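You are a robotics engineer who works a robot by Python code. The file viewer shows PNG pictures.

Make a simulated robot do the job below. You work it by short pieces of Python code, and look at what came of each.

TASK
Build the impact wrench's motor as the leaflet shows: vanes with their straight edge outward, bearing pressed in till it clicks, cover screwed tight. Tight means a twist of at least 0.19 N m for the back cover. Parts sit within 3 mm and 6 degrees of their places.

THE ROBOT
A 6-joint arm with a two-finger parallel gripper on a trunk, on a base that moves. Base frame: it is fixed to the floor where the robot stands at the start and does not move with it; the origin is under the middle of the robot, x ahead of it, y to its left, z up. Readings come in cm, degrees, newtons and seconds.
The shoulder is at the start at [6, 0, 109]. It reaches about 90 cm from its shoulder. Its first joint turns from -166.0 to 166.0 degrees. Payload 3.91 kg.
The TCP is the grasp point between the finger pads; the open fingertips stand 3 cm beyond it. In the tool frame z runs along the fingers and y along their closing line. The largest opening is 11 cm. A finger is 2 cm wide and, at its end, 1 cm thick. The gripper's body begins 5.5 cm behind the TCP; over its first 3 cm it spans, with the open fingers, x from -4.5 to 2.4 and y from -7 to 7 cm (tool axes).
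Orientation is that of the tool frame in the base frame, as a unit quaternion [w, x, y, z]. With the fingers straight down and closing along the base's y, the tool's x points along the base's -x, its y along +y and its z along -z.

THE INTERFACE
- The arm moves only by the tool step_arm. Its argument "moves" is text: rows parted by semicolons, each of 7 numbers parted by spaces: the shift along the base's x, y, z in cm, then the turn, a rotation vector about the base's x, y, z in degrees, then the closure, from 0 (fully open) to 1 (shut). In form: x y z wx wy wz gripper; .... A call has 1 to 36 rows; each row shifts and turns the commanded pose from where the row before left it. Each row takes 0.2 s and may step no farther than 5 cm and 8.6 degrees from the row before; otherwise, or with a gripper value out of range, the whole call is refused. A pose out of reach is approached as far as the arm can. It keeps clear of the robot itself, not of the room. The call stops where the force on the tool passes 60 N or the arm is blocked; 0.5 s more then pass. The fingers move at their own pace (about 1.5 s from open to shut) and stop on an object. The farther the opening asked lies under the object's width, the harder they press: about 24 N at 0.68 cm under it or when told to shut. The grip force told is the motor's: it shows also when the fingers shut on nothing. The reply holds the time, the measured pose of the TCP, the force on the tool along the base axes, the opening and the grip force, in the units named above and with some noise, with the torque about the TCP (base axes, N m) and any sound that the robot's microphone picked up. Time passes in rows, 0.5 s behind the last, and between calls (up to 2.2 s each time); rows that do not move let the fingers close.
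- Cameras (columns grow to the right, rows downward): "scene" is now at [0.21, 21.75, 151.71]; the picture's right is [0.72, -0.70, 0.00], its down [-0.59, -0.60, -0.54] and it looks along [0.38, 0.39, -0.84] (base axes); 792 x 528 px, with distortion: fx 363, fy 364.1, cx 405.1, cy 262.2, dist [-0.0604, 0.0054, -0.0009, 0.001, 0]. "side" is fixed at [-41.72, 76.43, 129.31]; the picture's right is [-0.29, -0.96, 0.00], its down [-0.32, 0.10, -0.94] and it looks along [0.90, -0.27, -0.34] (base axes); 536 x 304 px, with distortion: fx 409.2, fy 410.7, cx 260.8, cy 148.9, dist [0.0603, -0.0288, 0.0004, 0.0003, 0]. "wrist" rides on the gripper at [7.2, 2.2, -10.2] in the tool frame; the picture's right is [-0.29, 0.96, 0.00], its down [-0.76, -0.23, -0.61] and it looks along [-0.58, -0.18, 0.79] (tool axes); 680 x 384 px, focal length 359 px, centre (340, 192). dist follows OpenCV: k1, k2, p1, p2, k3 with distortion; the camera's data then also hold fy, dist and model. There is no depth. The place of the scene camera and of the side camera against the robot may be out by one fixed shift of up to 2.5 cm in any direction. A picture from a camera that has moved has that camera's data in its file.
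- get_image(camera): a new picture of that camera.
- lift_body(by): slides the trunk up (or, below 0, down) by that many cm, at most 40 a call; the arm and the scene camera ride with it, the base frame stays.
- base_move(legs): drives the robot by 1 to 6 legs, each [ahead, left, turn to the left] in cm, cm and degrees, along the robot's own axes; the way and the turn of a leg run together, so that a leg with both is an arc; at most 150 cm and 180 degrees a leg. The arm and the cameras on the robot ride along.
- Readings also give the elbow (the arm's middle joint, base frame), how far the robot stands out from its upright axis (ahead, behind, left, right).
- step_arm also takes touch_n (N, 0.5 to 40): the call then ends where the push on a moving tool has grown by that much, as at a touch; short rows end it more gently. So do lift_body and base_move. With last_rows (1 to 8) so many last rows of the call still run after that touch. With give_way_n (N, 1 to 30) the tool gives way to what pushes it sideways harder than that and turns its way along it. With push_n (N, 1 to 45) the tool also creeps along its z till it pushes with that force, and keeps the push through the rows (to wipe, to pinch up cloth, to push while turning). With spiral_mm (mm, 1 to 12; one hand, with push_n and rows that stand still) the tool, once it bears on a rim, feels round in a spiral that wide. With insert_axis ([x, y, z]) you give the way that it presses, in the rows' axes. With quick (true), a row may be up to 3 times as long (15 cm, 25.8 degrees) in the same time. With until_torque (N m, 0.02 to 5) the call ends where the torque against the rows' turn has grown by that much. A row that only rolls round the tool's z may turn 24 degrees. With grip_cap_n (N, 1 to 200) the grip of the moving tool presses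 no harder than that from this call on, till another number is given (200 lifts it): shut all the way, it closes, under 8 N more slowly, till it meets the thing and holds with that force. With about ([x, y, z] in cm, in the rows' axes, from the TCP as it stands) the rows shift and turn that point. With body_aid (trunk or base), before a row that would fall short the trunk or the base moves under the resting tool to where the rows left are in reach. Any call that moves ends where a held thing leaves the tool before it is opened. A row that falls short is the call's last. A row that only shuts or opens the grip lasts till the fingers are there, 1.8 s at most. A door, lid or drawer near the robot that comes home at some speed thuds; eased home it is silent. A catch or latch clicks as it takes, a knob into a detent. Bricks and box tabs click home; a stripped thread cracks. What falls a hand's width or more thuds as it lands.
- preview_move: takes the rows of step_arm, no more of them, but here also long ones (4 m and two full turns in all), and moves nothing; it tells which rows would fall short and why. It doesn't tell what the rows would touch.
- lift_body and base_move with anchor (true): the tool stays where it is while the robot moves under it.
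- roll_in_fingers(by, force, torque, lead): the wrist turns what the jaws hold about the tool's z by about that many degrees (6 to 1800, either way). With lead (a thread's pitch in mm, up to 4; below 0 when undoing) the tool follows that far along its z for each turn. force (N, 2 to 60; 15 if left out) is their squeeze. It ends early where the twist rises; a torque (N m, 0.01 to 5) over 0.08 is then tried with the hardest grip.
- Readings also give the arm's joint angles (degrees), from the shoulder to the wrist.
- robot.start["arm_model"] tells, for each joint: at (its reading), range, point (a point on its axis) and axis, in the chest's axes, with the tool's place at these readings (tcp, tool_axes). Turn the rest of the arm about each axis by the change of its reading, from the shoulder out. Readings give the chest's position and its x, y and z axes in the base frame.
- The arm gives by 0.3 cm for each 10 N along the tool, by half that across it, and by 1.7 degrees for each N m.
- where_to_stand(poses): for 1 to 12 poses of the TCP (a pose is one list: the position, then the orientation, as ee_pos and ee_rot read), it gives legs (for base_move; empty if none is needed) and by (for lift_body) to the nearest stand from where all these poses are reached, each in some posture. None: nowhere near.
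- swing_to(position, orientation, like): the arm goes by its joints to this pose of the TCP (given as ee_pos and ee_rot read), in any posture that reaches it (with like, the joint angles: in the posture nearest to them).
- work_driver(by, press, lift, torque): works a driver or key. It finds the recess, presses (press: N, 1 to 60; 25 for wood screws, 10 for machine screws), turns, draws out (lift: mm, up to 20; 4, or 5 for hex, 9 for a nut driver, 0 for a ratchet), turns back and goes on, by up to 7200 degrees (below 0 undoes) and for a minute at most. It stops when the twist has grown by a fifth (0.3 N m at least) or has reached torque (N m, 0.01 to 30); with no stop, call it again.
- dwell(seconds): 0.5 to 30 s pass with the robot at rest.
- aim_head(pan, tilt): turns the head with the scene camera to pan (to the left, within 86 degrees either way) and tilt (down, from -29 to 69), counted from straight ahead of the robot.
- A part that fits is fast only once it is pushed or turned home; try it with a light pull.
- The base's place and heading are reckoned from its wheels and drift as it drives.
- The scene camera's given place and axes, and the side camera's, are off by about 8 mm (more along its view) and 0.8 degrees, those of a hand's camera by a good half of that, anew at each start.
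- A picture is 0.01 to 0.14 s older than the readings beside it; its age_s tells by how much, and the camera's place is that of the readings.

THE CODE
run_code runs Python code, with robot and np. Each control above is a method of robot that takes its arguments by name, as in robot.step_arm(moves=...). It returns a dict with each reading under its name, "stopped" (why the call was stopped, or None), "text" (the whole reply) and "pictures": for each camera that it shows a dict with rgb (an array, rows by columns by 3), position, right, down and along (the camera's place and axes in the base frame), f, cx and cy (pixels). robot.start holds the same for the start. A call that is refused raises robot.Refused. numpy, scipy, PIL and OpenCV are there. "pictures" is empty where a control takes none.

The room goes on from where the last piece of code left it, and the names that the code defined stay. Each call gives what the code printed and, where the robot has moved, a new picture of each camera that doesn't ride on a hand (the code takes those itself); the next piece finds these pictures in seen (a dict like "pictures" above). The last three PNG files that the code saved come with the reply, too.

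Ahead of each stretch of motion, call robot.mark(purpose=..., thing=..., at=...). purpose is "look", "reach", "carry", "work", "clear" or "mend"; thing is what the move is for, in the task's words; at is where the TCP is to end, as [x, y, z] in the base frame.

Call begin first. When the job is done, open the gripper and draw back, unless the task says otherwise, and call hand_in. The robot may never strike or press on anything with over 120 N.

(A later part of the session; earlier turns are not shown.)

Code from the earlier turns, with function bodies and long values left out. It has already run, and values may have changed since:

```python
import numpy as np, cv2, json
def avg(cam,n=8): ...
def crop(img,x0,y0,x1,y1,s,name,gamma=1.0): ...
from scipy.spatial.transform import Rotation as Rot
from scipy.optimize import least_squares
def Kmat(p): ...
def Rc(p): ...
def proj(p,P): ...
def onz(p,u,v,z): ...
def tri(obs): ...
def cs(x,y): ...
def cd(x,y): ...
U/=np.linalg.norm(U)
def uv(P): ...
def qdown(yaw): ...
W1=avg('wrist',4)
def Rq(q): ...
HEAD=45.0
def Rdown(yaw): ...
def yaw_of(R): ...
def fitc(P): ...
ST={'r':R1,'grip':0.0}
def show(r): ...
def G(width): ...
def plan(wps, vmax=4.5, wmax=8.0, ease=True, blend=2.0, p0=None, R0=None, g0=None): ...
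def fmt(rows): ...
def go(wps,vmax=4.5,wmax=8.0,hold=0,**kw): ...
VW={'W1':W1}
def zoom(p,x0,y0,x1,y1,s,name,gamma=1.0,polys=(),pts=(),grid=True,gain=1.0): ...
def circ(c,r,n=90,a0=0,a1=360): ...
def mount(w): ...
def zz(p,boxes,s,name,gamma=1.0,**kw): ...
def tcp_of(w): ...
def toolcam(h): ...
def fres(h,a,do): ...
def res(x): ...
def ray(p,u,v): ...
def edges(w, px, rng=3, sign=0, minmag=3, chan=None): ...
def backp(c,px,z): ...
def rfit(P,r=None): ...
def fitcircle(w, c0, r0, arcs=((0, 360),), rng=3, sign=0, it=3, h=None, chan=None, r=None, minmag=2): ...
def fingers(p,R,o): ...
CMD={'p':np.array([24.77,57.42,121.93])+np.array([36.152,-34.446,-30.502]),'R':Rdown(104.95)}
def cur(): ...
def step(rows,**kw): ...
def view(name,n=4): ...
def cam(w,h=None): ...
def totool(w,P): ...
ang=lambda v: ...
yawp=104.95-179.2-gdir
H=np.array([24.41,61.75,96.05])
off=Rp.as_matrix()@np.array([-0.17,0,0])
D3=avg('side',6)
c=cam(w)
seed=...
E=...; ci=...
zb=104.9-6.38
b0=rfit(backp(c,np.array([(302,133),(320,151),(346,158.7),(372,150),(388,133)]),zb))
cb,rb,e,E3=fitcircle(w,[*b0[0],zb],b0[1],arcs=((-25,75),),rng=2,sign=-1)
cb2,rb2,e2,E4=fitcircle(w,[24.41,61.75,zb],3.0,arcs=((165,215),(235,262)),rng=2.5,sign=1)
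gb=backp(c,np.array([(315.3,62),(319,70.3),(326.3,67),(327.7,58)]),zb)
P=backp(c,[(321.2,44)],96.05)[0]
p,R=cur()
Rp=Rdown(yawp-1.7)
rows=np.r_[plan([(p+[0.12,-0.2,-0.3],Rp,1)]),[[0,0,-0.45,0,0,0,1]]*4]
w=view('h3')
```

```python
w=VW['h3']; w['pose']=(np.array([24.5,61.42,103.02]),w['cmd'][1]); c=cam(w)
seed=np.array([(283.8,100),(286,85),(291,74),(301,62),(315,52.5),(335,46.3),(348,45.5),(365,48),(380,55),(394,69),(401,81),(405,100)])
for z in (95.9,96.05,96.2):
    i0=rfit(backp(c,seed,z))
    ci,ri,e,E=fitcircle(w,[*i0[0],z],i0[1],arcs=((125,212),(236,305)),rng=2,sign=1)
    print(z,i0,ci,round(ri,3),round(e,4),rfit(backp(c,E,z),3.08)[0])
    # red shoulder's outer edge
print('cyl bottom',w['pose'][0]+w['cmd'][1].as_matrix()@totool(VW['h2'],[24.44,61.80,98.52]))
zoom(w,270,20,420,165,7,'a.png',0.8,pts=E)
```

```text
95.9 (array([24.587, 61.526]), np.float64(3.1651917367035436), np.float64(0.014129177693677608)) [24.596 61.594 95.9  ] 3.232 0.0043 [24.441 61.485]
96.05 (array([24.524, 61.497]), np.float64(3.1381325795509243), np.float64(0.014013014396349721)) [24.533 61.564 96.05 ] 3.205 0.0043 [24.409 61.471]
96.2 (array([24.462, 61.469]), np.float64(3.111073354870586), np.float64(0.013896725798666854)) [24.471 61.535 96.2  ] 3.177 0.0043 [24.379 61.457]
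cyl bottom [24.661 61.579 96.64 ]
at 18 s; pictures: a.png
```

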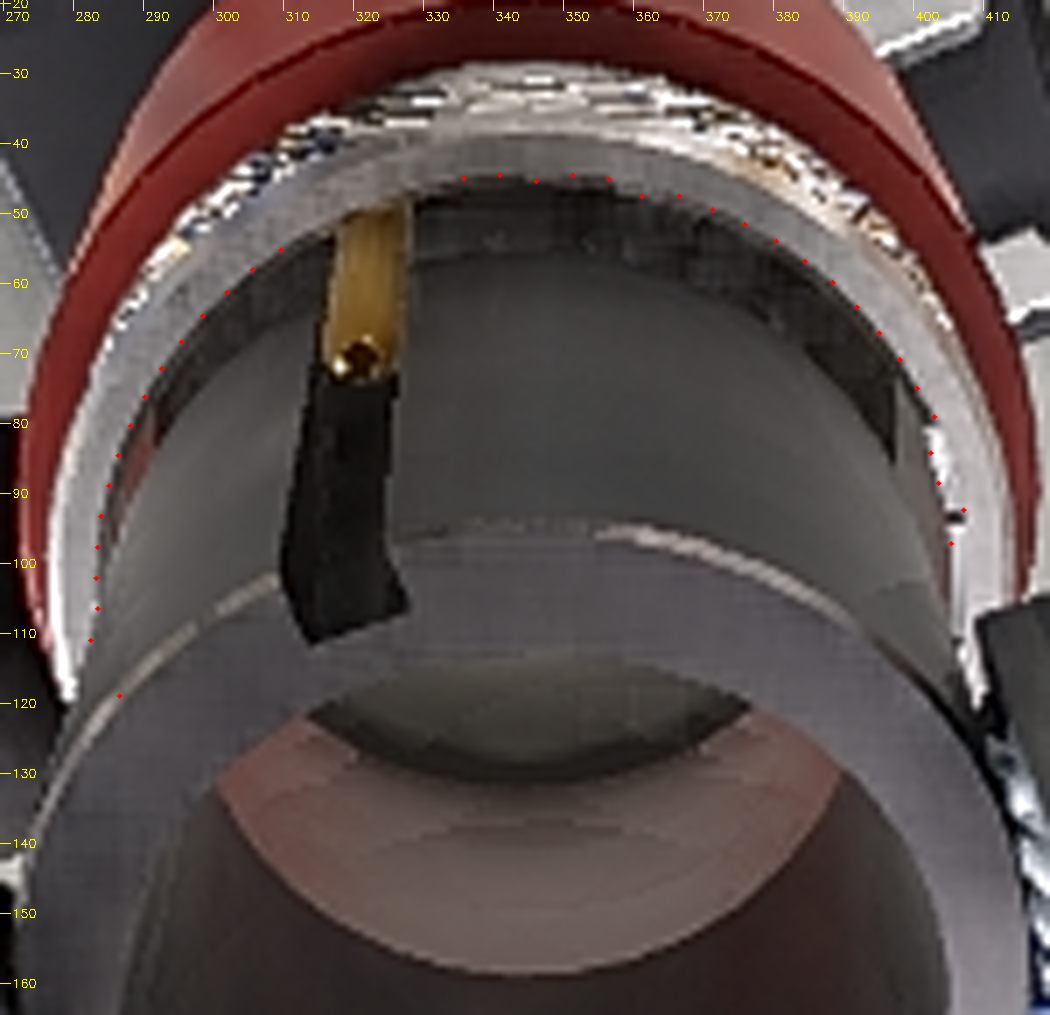

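```python
rows=[[-0.1,-0.01,-0.15,0,0,0,1]]+[[0,0,-0.3,0,0,0,1]]*3+[[0,0,-0.45,0,0,0,1]]*5+[[0,0,-0.2,0,0,0,1]]*4
r=step(rows,touch_n=7)
w=view('h4')
zoom(w,250,30,440,230,5,'a.png',0.8)
D3=avg('side',6); zoom(D3,205,150,275,220,12,'c.png',0.7)
```

```text
t 19.5 pos [ 24.51  61.48 102.88] yaw -4.50 tilt [ 0.25 -0.03] F [-0.3, 1.2, -3.1] T [0.07, 0.03, -0.05] open 5.93 gf 23.9 stop stopped in row 3: the force on the tool changed by as much as was asked; the commanded pose now lies on the row's line, as far along as the tool got
   > joints allow a turn about the tool's z of: [150.0, -190.0]
   > stopped in row 3: the force on the tool changed by as much as was asked; the commanded pose now lies on the row's line, as far along as the tool got
   cmd [24.304 61.426 98.7  ] ee-cmd [0.206 0.054 4.18 ] cam-cmd [0.147 0.012 4.087] rot ee [-0.03 -0.25  0.11] cam [-0.04 -0.33  0.13]
at 19 s; pictures: scene, side, a.png, c.png
```

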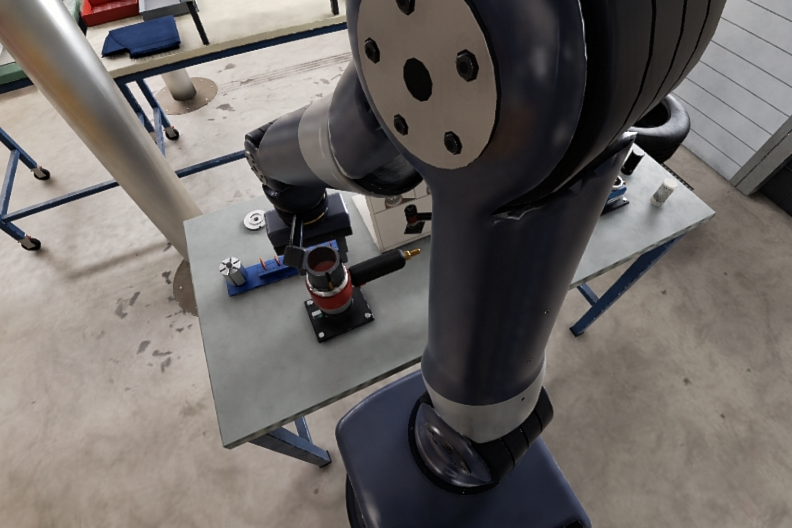

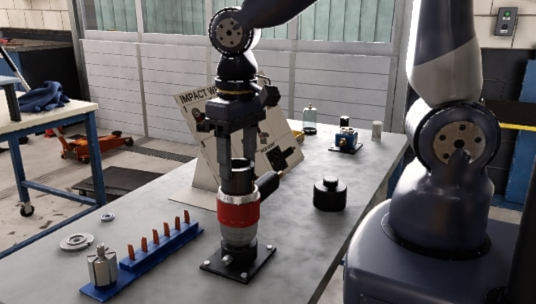

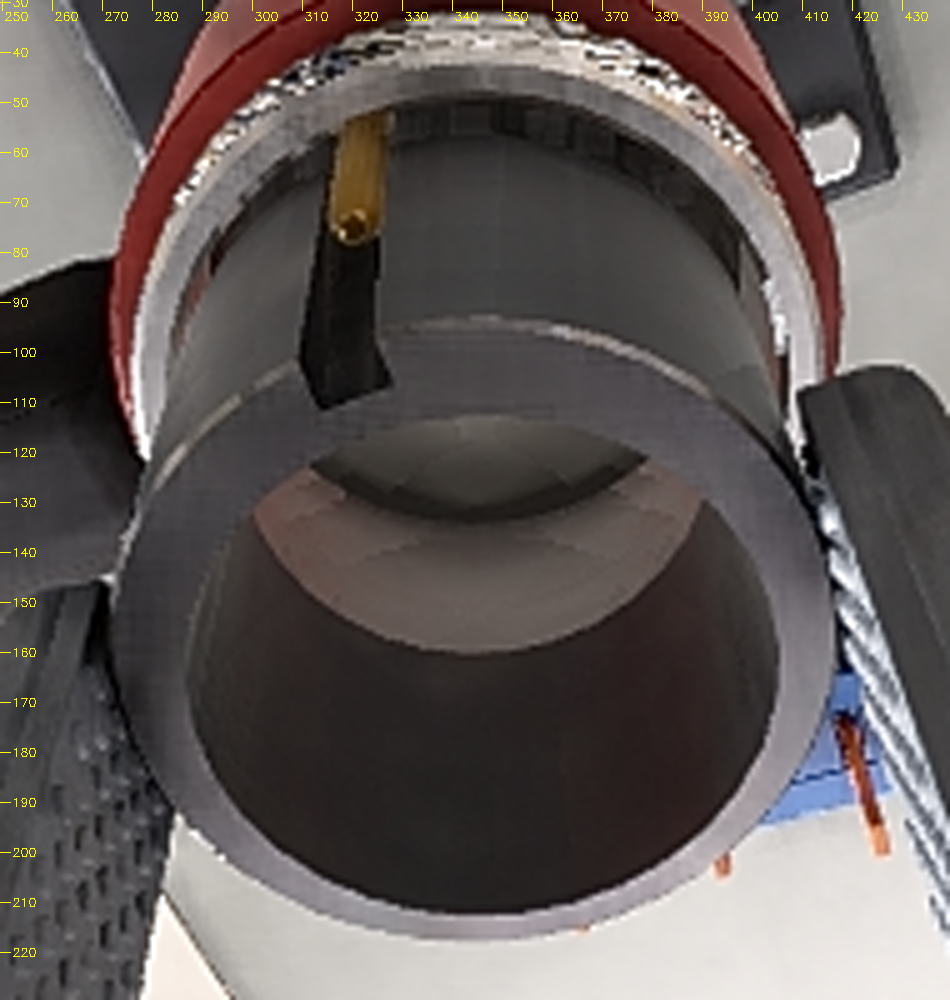

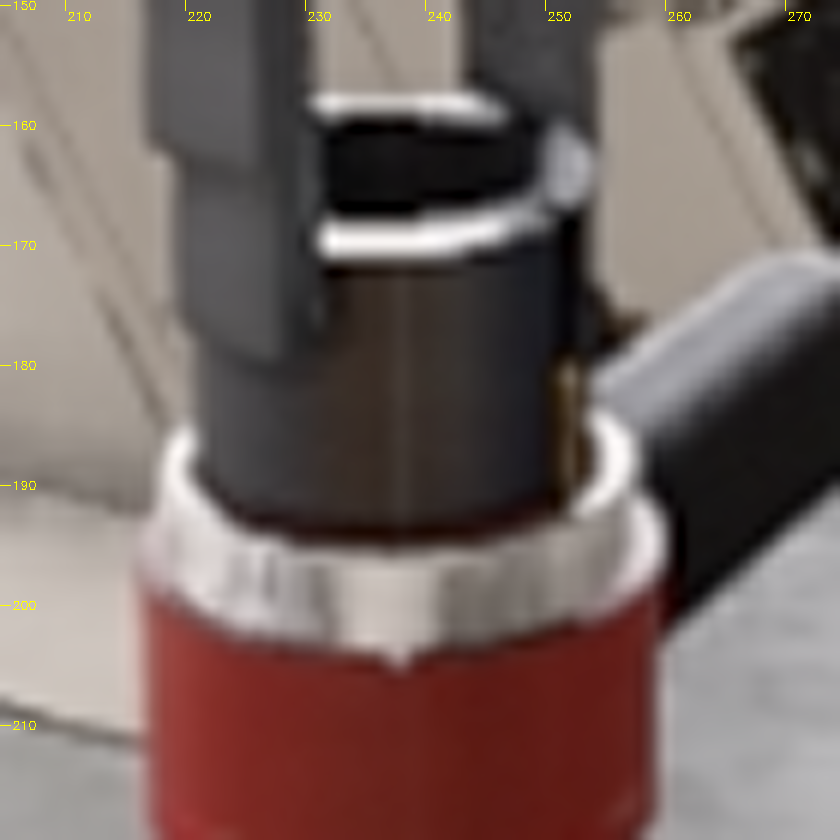

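```python
CMD['p']=np.array([24.304,61.426,102.8])
w=VW['h4']; w['cmd']=cur(); w['pose']=(np.array([24.48,61.46,102.83]),CMD['R']); c=cam(w)
def cylfit(w):
    p,R=w.get('pose',w['cmd']); c=cam(w); M=R.as_matrix()
    t0=p+M@np.array([-0.35,0,1.96]); b0=p+M@np.array([-0.42,0,6.38])
    a=ang(-M[:2,0])-17
    ct,rt,e,E=fitcircle(w,t0,2.43,rng=3,sign=1)
    cb,rb,e2,E2=fitcircle(w,b0,2.43,arcs=((a-45,a+45),),rng=3,sign=-1,r=2.43)
    print('top',totool(w,ct),rt,e,'bottom',totool(w,cb),e2); return ct,cb,np.r_[E,E2]
for k in('h1','h3','h4'): ct,cb,E=cylfit(VW[k])
ci,ri,e,E5=fitcircle(w,[24.5,61.5,96.2],3.15,arcs=((135,212),(236,275)),rng=3,sign=1); print(ci,ri,e,rfit(backp(c,E5,96.2),3.13))
co,ro,e,E6=fitcircle(w,[24.6,61.6,102.83-6.38],3.0,arcs=((175,212),(236,262)),rng=2.5,sign=0,r=3.0,minmag=0.7); print(co,ro,e,'inner bottom',cb)
zoom(w,265,25,425,225,5,'a.png',0.6,pts=np.r_[E,E5,E6])
```

```text
top [-0.437 -0.01   1.96 ] 2.411456411143794 0.016534486431428963 bottom [-0.365 -0.011  6.38 ] 0.005921908854005897
top [-0.41  0.    1.96] 2.4302752196619095 0.005797471251100639 bottom [-0.359 -0.012  6.38 ] 0.003200148980358364
top [-0.436 -0.005  1.96 ] 2.4424836916926105 0.010781478538038458 bottom [-0.438 -0.048  6.38 ] 0.0063470356711659015
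[24.552 61.616 96.2  ] 3.1746482700134866 0.010419807879291643 (array([24.503, 61.599]), 3.13, np.float64(0.014073948838109196))
[24.784 61.577 96.45 ] 3.0 0.01598931129714698 inner bottom [24.845 61.707 96.45 ]
at 19 s; pictures: a.png
```

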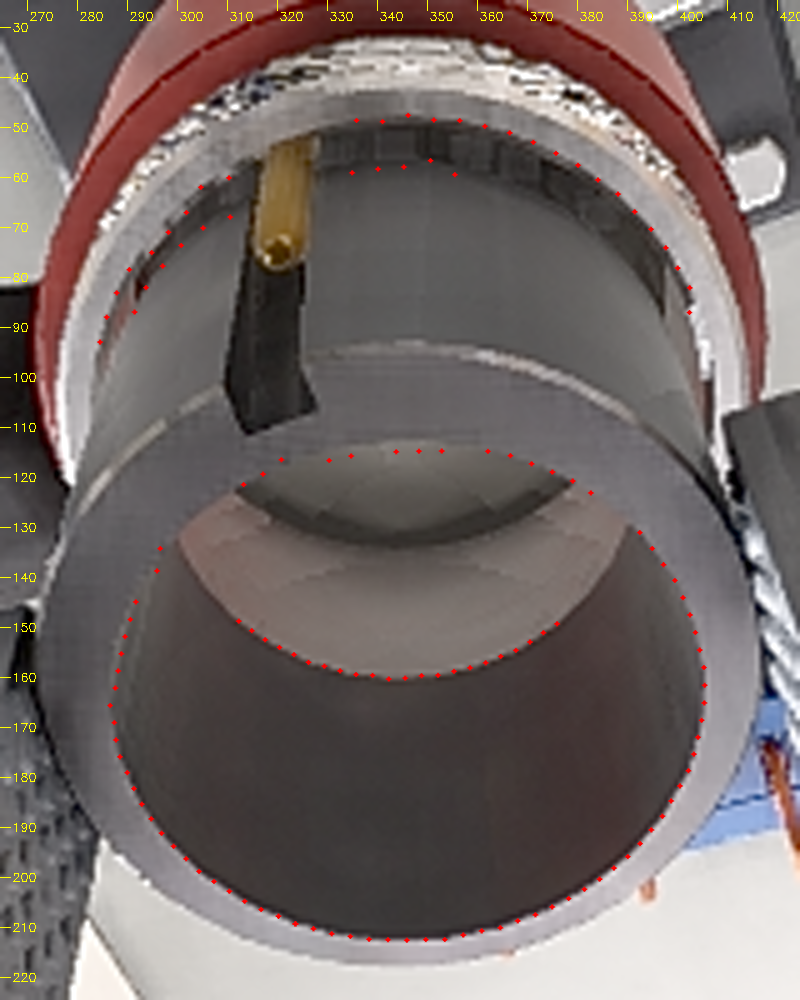

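```python
def resync(r,axes=(2,)):
    m=(np.array(r['ee_pos'])+r['cam_p'])/2
    for a in axes: CMD['p'][a]=m[a]
tilt=-0.5*U   # about u
print(Rot.from_rotvec(tilt,degrees=True).apply([0,0,-6.4]))
rows=[[-0.15,0.07,0,*tilt,1],[0,0,-0.1,0,0,0,1]]+[[0,0,-0.2,0,0,0,1]]*3+[[0,0,-0.45,0,0,0,1]]*6+[[0,0,-0.2,0,0,0,1]]*4
r=step(rows,touch_n=5)
if r['stopped']: resync(r)
w=view('h5')
zoom(w,250,30,440,230,5,'a.png',0.8)
D3=avg('side',6); zoom(D3,205,150,275,220,12,'c.png',0.7)
```

```text
[-0.039 -0.04  -6.4  ]
t 22.4 pos [24.4  61.44 99.66] yaw -4.40 tilt [-0.53 -0.56] F [1.3, -2.9, -1.3] T [0.04, 0.03, 0.08] open 5.93 gf 23.7 stop stopped in row 12: the force on the tool changed by as much as was asked; the commanded pose now lies on the row's line, as far along as the tool got
   > joints allow a turn about the tool's z of: [150.0, -190.0]
   > stopped in row 12: the force on the tool changed by as much as was asked; the commanded pose now lies on the row's line, as far along as the tool got
   cmd [24.154 61.496 98.6  ] ee-cmd [ 0.246 -0.056  1.06 ] cam-cmd [ 0.094 -0.051  1.156] rot ee [-0.2   0.18  0.22] cam [-0.11  0.15  0.25]
at 22 s; pictures: scene, side, a.png, c.png
```

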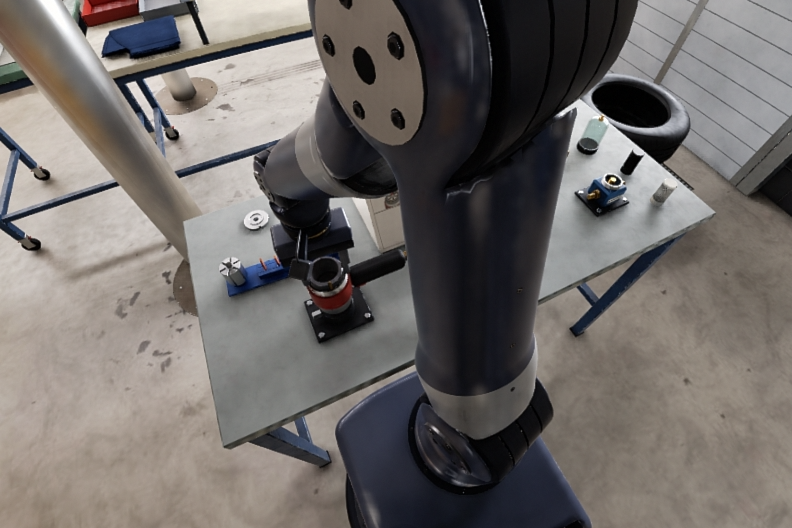

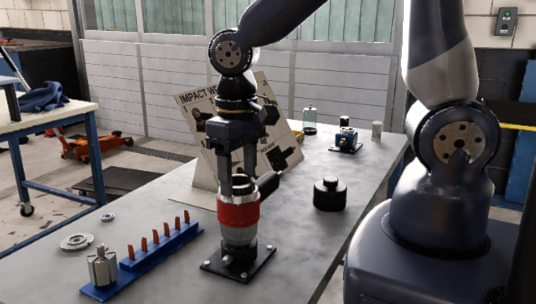

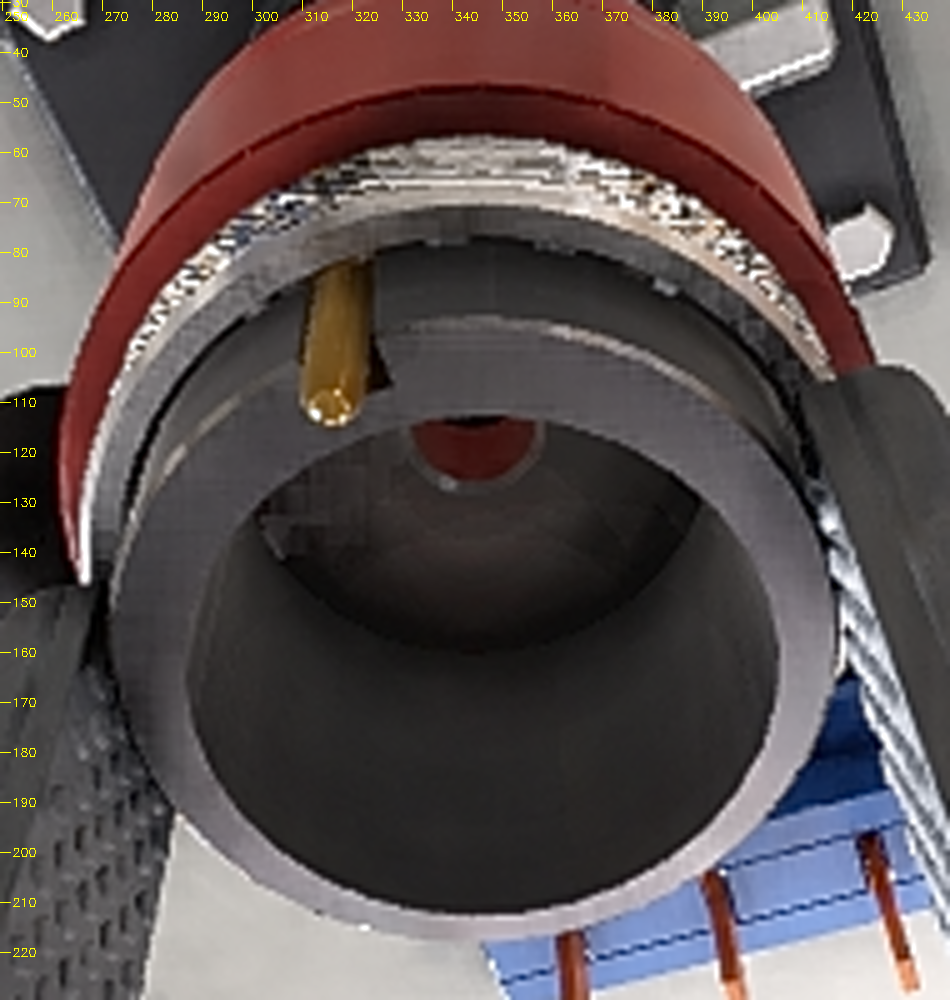

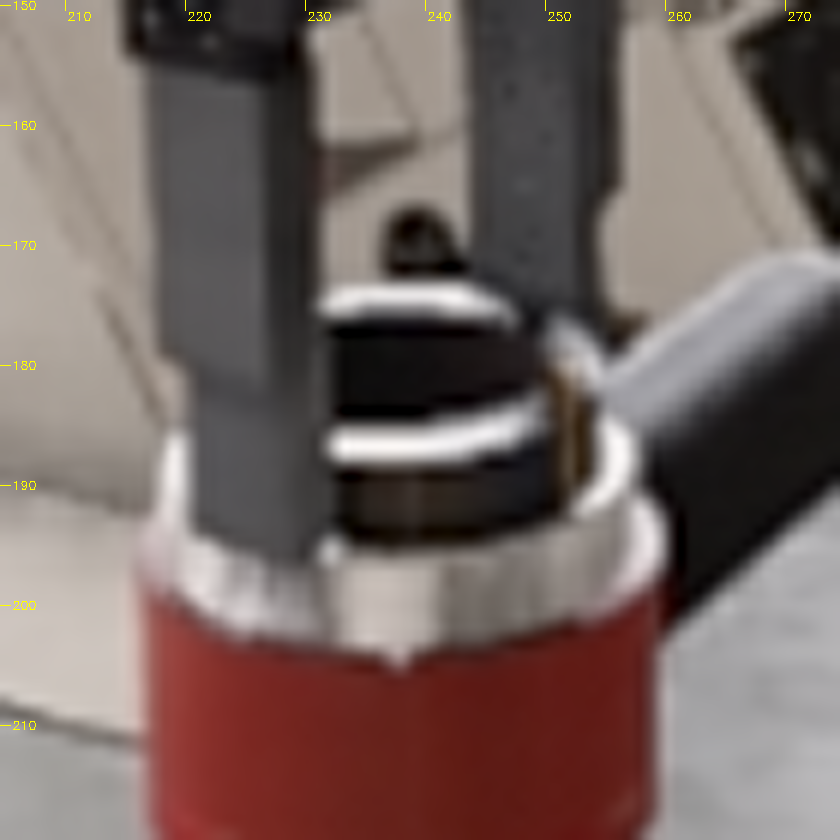

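```python
robot.mark(purpose='clear',thing='cylinder',at=[24.2,61.5,104.0])
p,R=cur()
rows=np.r_[[[0,0,0,0,0,0,G(6.9)]],plan([(p+[0,0,1.8],None,G(6.9)),(p+[0.1,0,5.0],Rdown(-4.6),G(6.9))],vmax=2.5,g0=G(6.9))]
r=step(rows)
w=view('h6')
zoom(w,250,0,440,190,5,'a.png',0.8)
zoom(VW['h1'],265,215,325,270,14,'b.png',0.8)
zoom(W1,245,160,295,215,14,'c.png',0.8)
```

```text
t 24.1 pos [ 24.27  61.76 104.66] yaw -4.51 tilt [ 0.16 -0.43] F [0.8, -0.2, -0.4] T [0.0, 0.0, -0.01] open 6.93 gf 0.3 stop None
   > joints allow a turn about the tool's z of: [150.0, -190.0]
   cmd [ 24.254  61.496 104.708] ee-cmd [ 0.016  0.264 -0.048] cam-cmd [0.017 0.104 0.055] rot ee [-0.43 -0.16  0.1 ] cam [-0.44 -0.13  0.22]
at 24 s; pictures: scene, side, a.png, b.png, c.png
```

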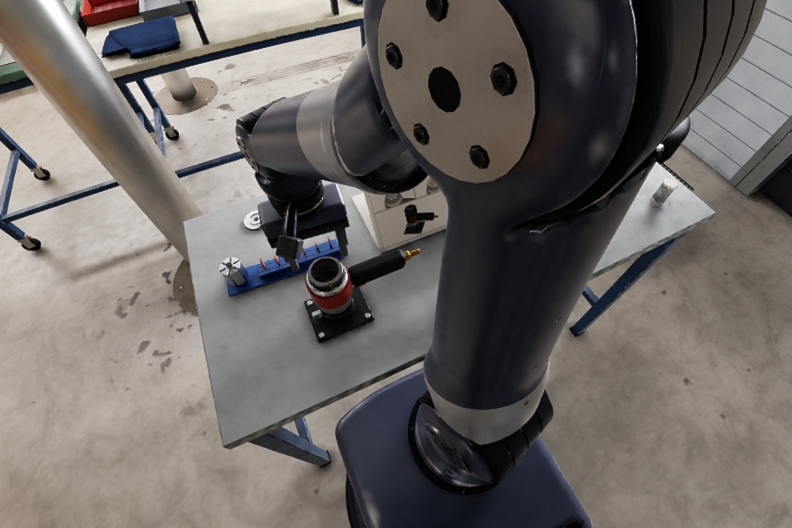

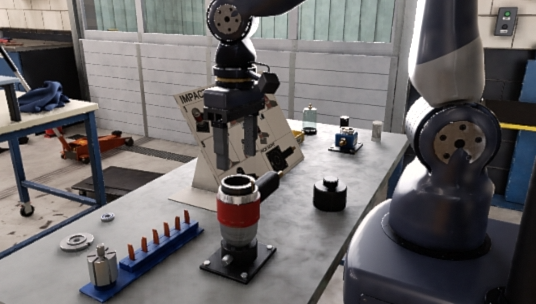

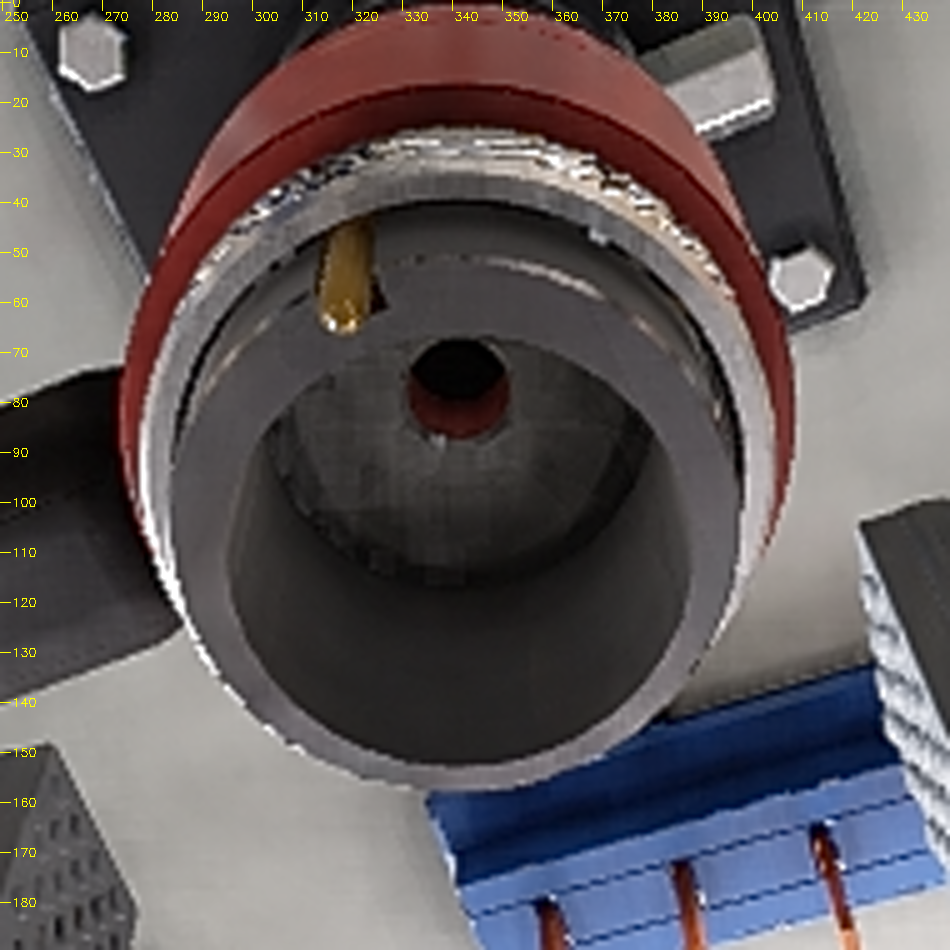

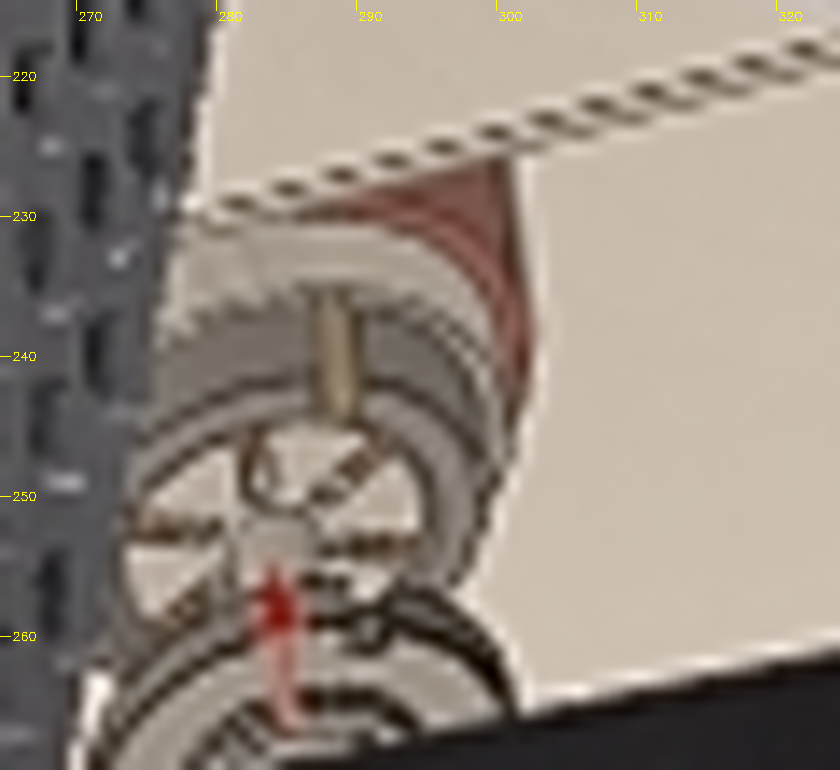

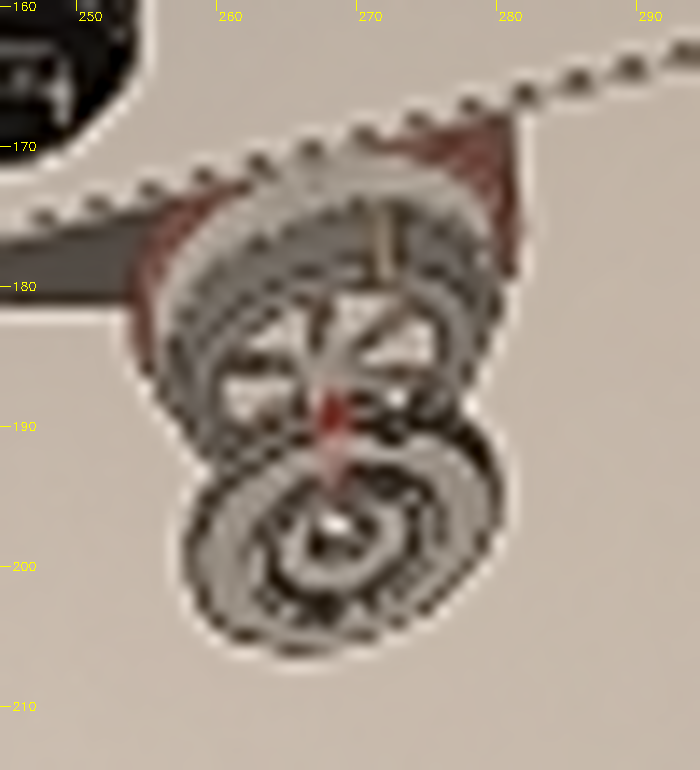

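```python
def setpose(w,r=None):
    r=ST['r'] if r is None else r
    Rm=Rot.concatenate([Rq(r['ee_rot']),r['cam_R']]).mean()
    w['read']=((np.array(r['ee_pos'])+r['cam_p'])/2,Rm); w['pose']=w['read']; return w
_view=view
def view(name,n=4): return setpose(_view(name,n))
setpose(VW['h6'])
w=VW['h6']
ct,rt,e,E=fitcircle(w,[24.7,61.75,97.55],2.43,rng=3,sign=1); print(ct,rt,e)
for z in (89.3,89.6): print(backp(cam(W1),[(536,104)],z))
robot.mark(purpose='reach',thing='rotor',at=[23.75,85.5,91.3])
go([([24.0,72,103.0],None,G(4.5)),([23.75,85.5,96.0],Rdown(0),G(3.0))],vmax=4.2)
w=view('r1')
zoom(w,0,0,680,300,2,'a.png',0.8)
zoom(w,280,20,400,140,8,'b.png',0.9)
```

```text
[24.72  61.723 97.55 ] 2.4510157421611183 0.009299365974182905
[[22.919 84.334 89.3  ]]
[[22.884 84.12  89.6  ]]
t 27.3 pos [23.85 85.48 96.03] yaw 0.03 tilt [ 0.07 -0.47] F [-0.1, 0.1, -0.3] T [-0.03, -0.03, 0.01] open 2.97 gf 0.1 stop None
   > joints allow a turn about the tool's z of: [140.0, -200.0]
   cmd [23.75 85.5  96.  ] ee-cmd [ 0.1  -0.02  0.03] cam-cmd [ 0.001 -0.035  0.032] rot ee [-0.47 -0.07  0.03] cam [-0.37 -0.04  0.04]
at 27 s; pictures: scene, side, a.png, b.png
```

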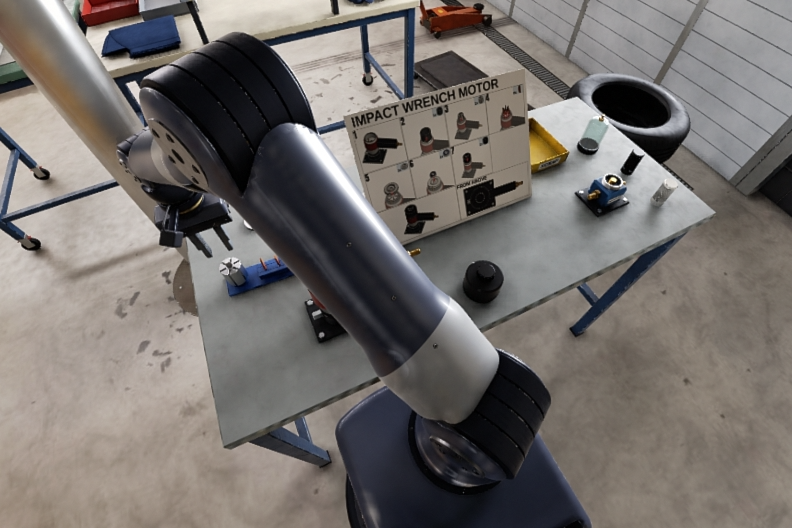

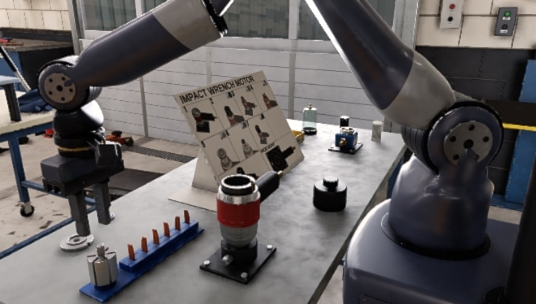

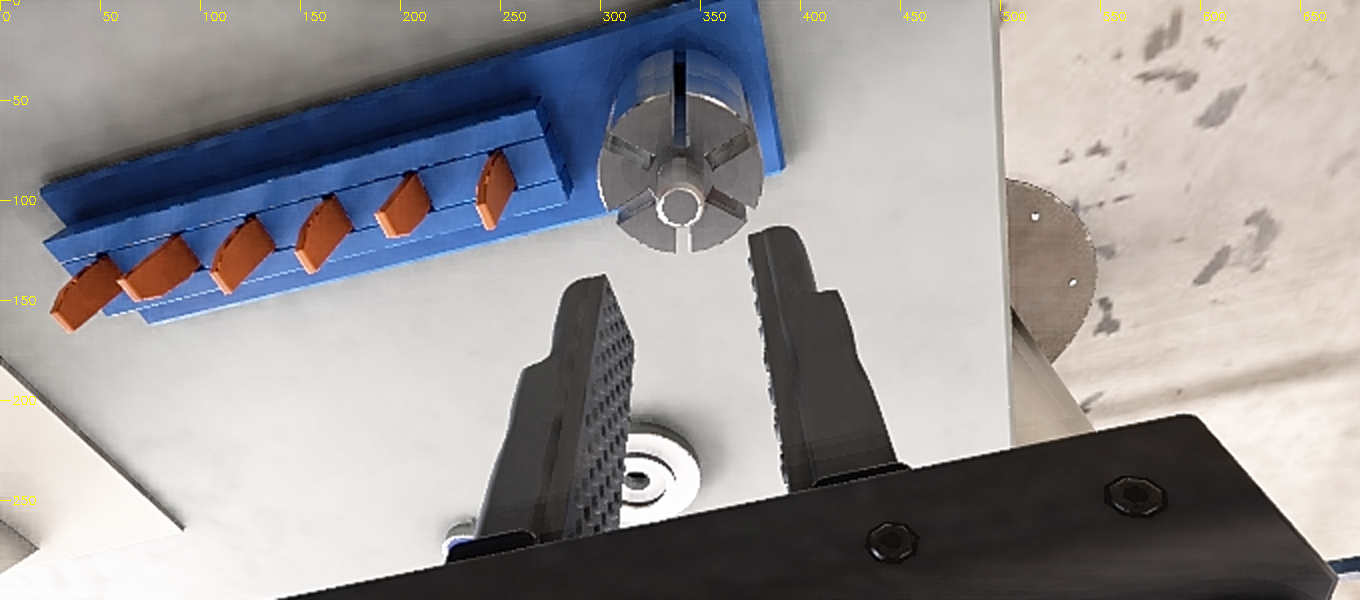

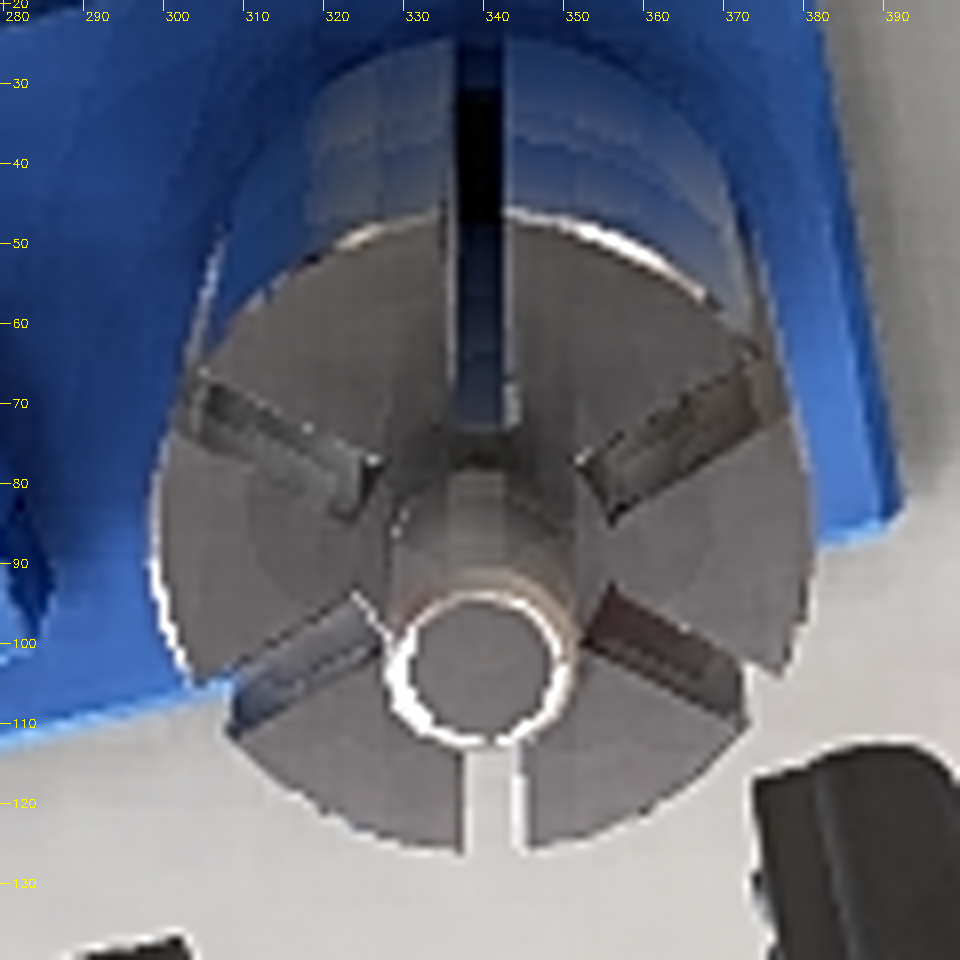

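```python
w=VW['r1']; c=cam(w)
rim=np.array([(303.5,105.3),(299,92),(299.5,80),(307.5,112),(320,121),(337.3,126.3),(345.5,126),(360,121.5),(373.3,110),(377.5,104.5),(381.3,92),(380.3,78),(322,49.5),(357,49.5)])
for z in (87.3,87.6,87.9,88.2):
    o=rfit(backp(c,rim,z))
    cc,rr,e,E=fitcircle(w,[*o[0],z],o[1],arcs=((-25,-5),(12,55),(72,115),(130,150)),rng=2,sign=0)
    sl=backp(c,np.array([(339.6,73.3),(339.5,48),(354.3,81),(376,67),(354.3,96.3),(375.3,107),(341.4,126.1),(325.8,96.7),(305.5,108.6),(325.3,80.8),(303,69.5)]),z)
    a=np.array([ang(q[:2]-o[0])-HEAD for q in sl])
    print(z,o,cc,rr,(a+30)%60-30,np.linalg.norm(sl[:,:2]-o[0],axis=1))
for z in (89.0,89.4,89.8):
    print(z,rfit(backp(c,np.array([(328.2,102),(331.5,110),(339.8,113.3),(348,110),(351.8,101),(348,93.5),(339.8,90.8),(331.5,93.8)]),z)))
D4=avg('side',6); zoom(D4,55,195,135,300,9,'a.png',0.8)
zoom(w,15,65,275,175,5,'b.png',0.8)
```

```text
87.3 (array([23.653, 85.133]), np.float64(2.2850199903853112), np.float64(0.011116253106328688)) [23.647 85.128 87.3  ] 2.273716752659646 [-15.3   -15.967 -16.573 -14.205 -14.332 -14.234 -14.462 -16.888 -15.875 -16.261 -14.931] [0.869 2.18  0.9   2.264 0.905 2.269 2.268 0.913 2.294 0.919 2.244]
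87.6 (array([23.547, 85.08 ]), np.float64(2.249263729628611), np.float64(0.01095364626084594)) [23.541 85.075 87.6  ] 2.2380043530183795 [-15.299 -15.967 -16.572 -14.205 -14.331 -14.234 -14.463 -16.89  -15.876 -16.263 -14.931] [0.855 2.145 0.886 2.229 0.89  2.233 2.232 0.899 2.258 0.904 2.209]
87.9 (array([23.44 , 85.027]), np.float64(2.213507654416073), np.float64(0.010790386380723271)) [23.434 85.021 87.9  ] 2.2034736132493116 [-15.299 -15.967 -16.57  -14.204 -14.33  -14.233 -14.463 -16.891 -15.876 -16.264 -14.932] [0.842 2.111 0.872 2.193 0.876 2.198 2.197 0.884 2.222 0.89  2.174]
88.2 (array([23.334, 84.974]), np.float64(2.177751768390269), np.float64(0.010621585259112276)) [23.328 84.969 88.2  ] 2.167749671084994 [-15.298 -15.967 -16.568 -14.203 -14.329 -14.233 -14.463 -16.893 -15.877 -16.265 -14.932] [0.828 2.077 0.858 2.158 0.862 2.162 2.161 0.87  2.187 0.876 2.139]
89.0 (array([23.671, 85.166]), np.float64(0.6130888597578894), np.float64(0.006138980944793704))
89.4 (array([23.515, 85.087]), np.float64(0.5990470713319687), np.float64(0.006005549787530706))
89.8 (array([23.359, 85.009]), np.float64(0.5850057257090361), np.float64(0.005871657350483117))
at 27 s; pictures: a.png, b.png
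```

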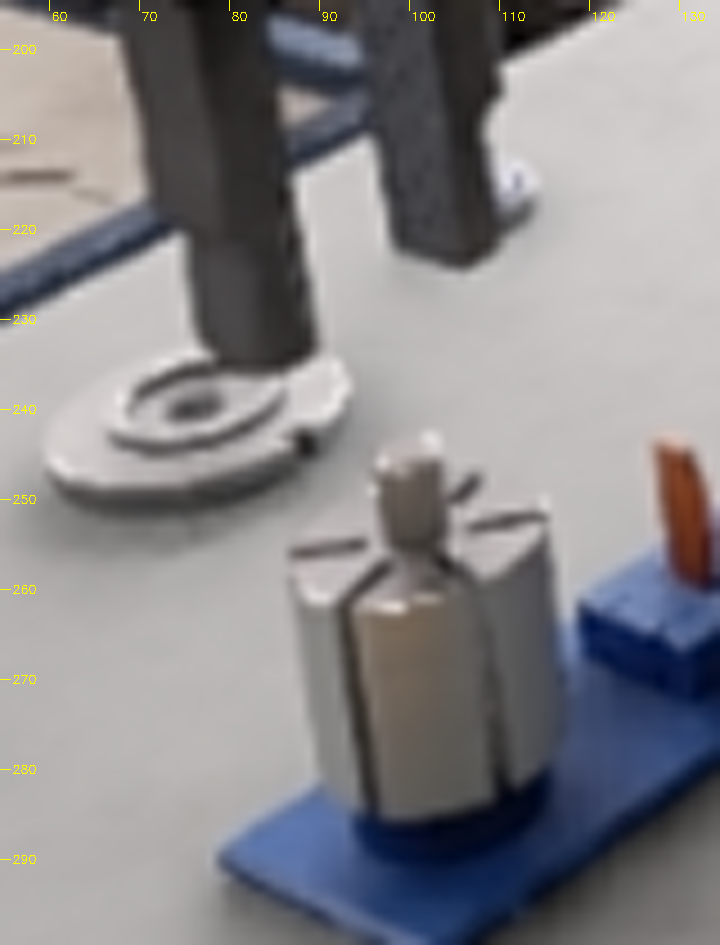

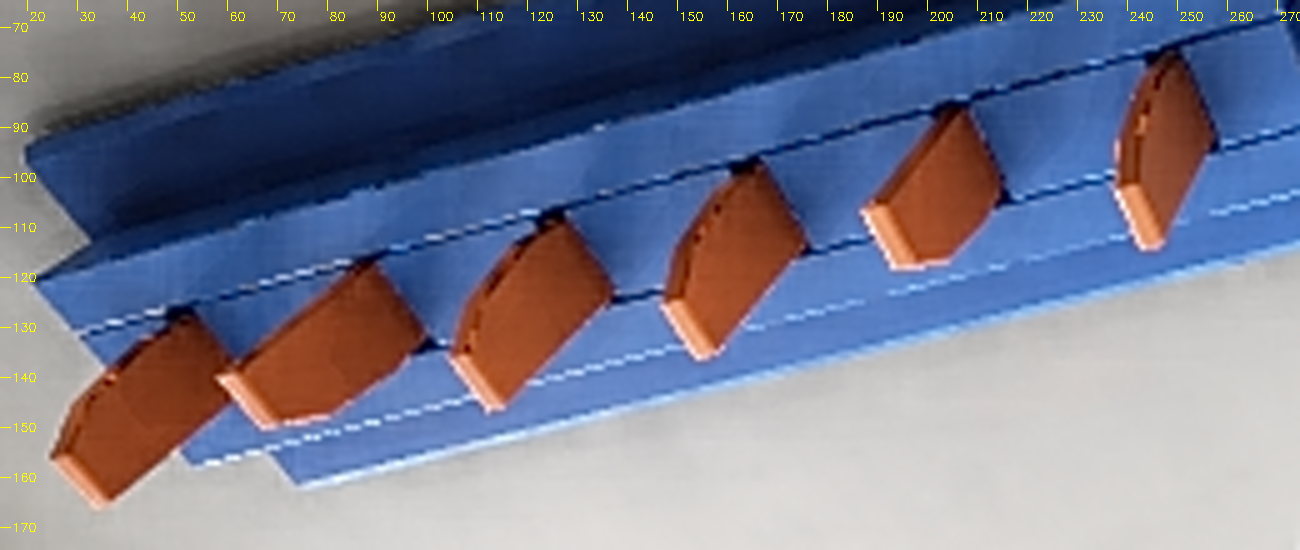

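```python
def sidecam(D,x):
    q=dict(D); Rm=Rc(D)@Rot.from_rotvec(x[3:6],degrees=True).as_matrix().T
    q['position']=np.array(D['position'])+x[:3]; q['right'],q['down'],q['along']=Rm; return q
def tp(p,R,v): return p+R.as_matrix()@np.array(v,float)
pr,Rr=VW['r1']['pose']
obs=[(tp(pr,Rr,(1,-1.485,3)),(106,224.6)),(tp(pr,Rr,(-1,-1.485,3)),(98.6,222.6)),
     (tp(np.array([24.8,57.37,121.97]),Rdown(.1),(-1,-5.485,3)),(269.9,54.3)),(tp(np.array([24.8,57.37,121.97]),Rdown(.1),(1,-5.485,3)),(277.5,55.0)),
     (np.array([24.55,61.57,96.3]),(237.6,187.7)),(np.array([60.8,23.3,86.0]),(336.7,153.8))]
def res(x): return np.r_[np.concatenate([proj(sidecam(D4,x),P)[0]-q for P,q in obs])/0.5,x[:3]/2,x[3:]/0.8]
s=least_squares(res,np.zeros(6)); SX=s.x; print(SX,s.fun[:12]*.5)
Dc=sidecam(D4,SX); c=cam(VW['r1'])
print('rotor top',tri([(c,*proj(c,[23.434,85.021,87.9])[0]),(Dc,101.2,255.0)]))
print('shaft top',tri([(c,339.8,103.3),(Dc,100,245.2)]))
zoom(D4,55,195,135,300,9,'a.png',0.8,polys=[proj(Dc,circ([23.434,85.021,87.9],2.2)),proj(Dc,circ([23.434,85.021,83.5],2.2)),proj(Dc,circ([23.434,85.021,89.6],.6))]+[proj(Dc,f) for f in fingers(pr,Rr,2.97)])
```

```text
[ 1.198 -0.018 -1.893  0.109 -0.259 -0.012] [ 0.913  0.217 -0.33  -0.557 -1.357 -0.228  1.312 -0.321 -0.574  0.924 -0.08   0.04 ]
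rotor top (array([23.373, 85.045, 88.076]), [0.054613120373847676, 0.054613120373846094])
shaft top (array([23.36 , 85.034, 89.941]), [0.029713988257123437, 0.029713988257079788])
at 27 s; pictures: a.png
```

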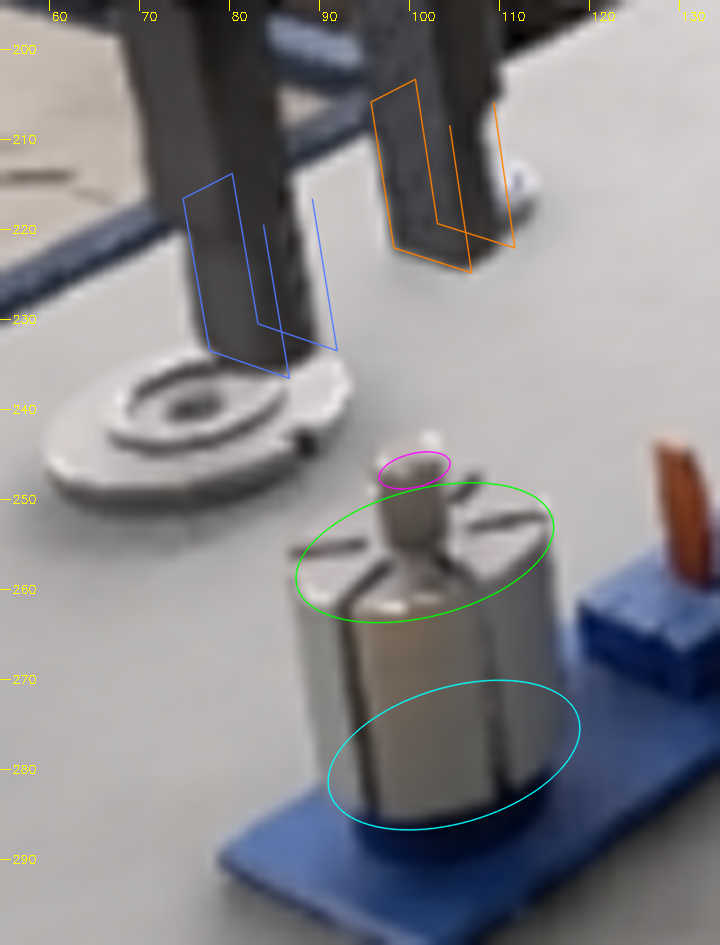

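```python
CMD['R']=Rot.from_rotvec([-0.33,-0.05,0],degrees=True)*CMD['R']
p,R=cur()
t=p+np.array([-0.42,-0.45,0]); t[2]=91.3
mid=t.copy(); mid[2]=93.8
rows=plan([(mid,Rdown(0),G(2.4)),(t,None,G(2.2))],vmax=2.0)
r=step(np.r_[rows,[[0,0,0,0,0,0,1.0]]])
w=view('r2')
zoom(w,270,40,420,200,6,'a.png',0.8)
D4=avg('side',6); zoom(D4,55,195,135,300,9,'b.png',0.8)
```

```text
t 28.8 pos [23.49 85.08 91.38] yaw 0.03 tilt [-0.06 -0.15] F [-0.7, 0.8, 2.5] T [0.01, -0.01, -0.01] open 1.14 gf 24.2 stop None
   > joints allow a turn about the tool's z of: [140.0, -200.0]
   cmd [23.33 85.05 91.3 ] ee-cmd [0.16 0.03 0.08] cam-cmd [ 0.022 -0.136  0.286] rot ee [-0.15  0.06  0.03] cam [-0.13  0.05  0.1 ]
at 29 s; pictures: scene, side, a.png, b.png
```

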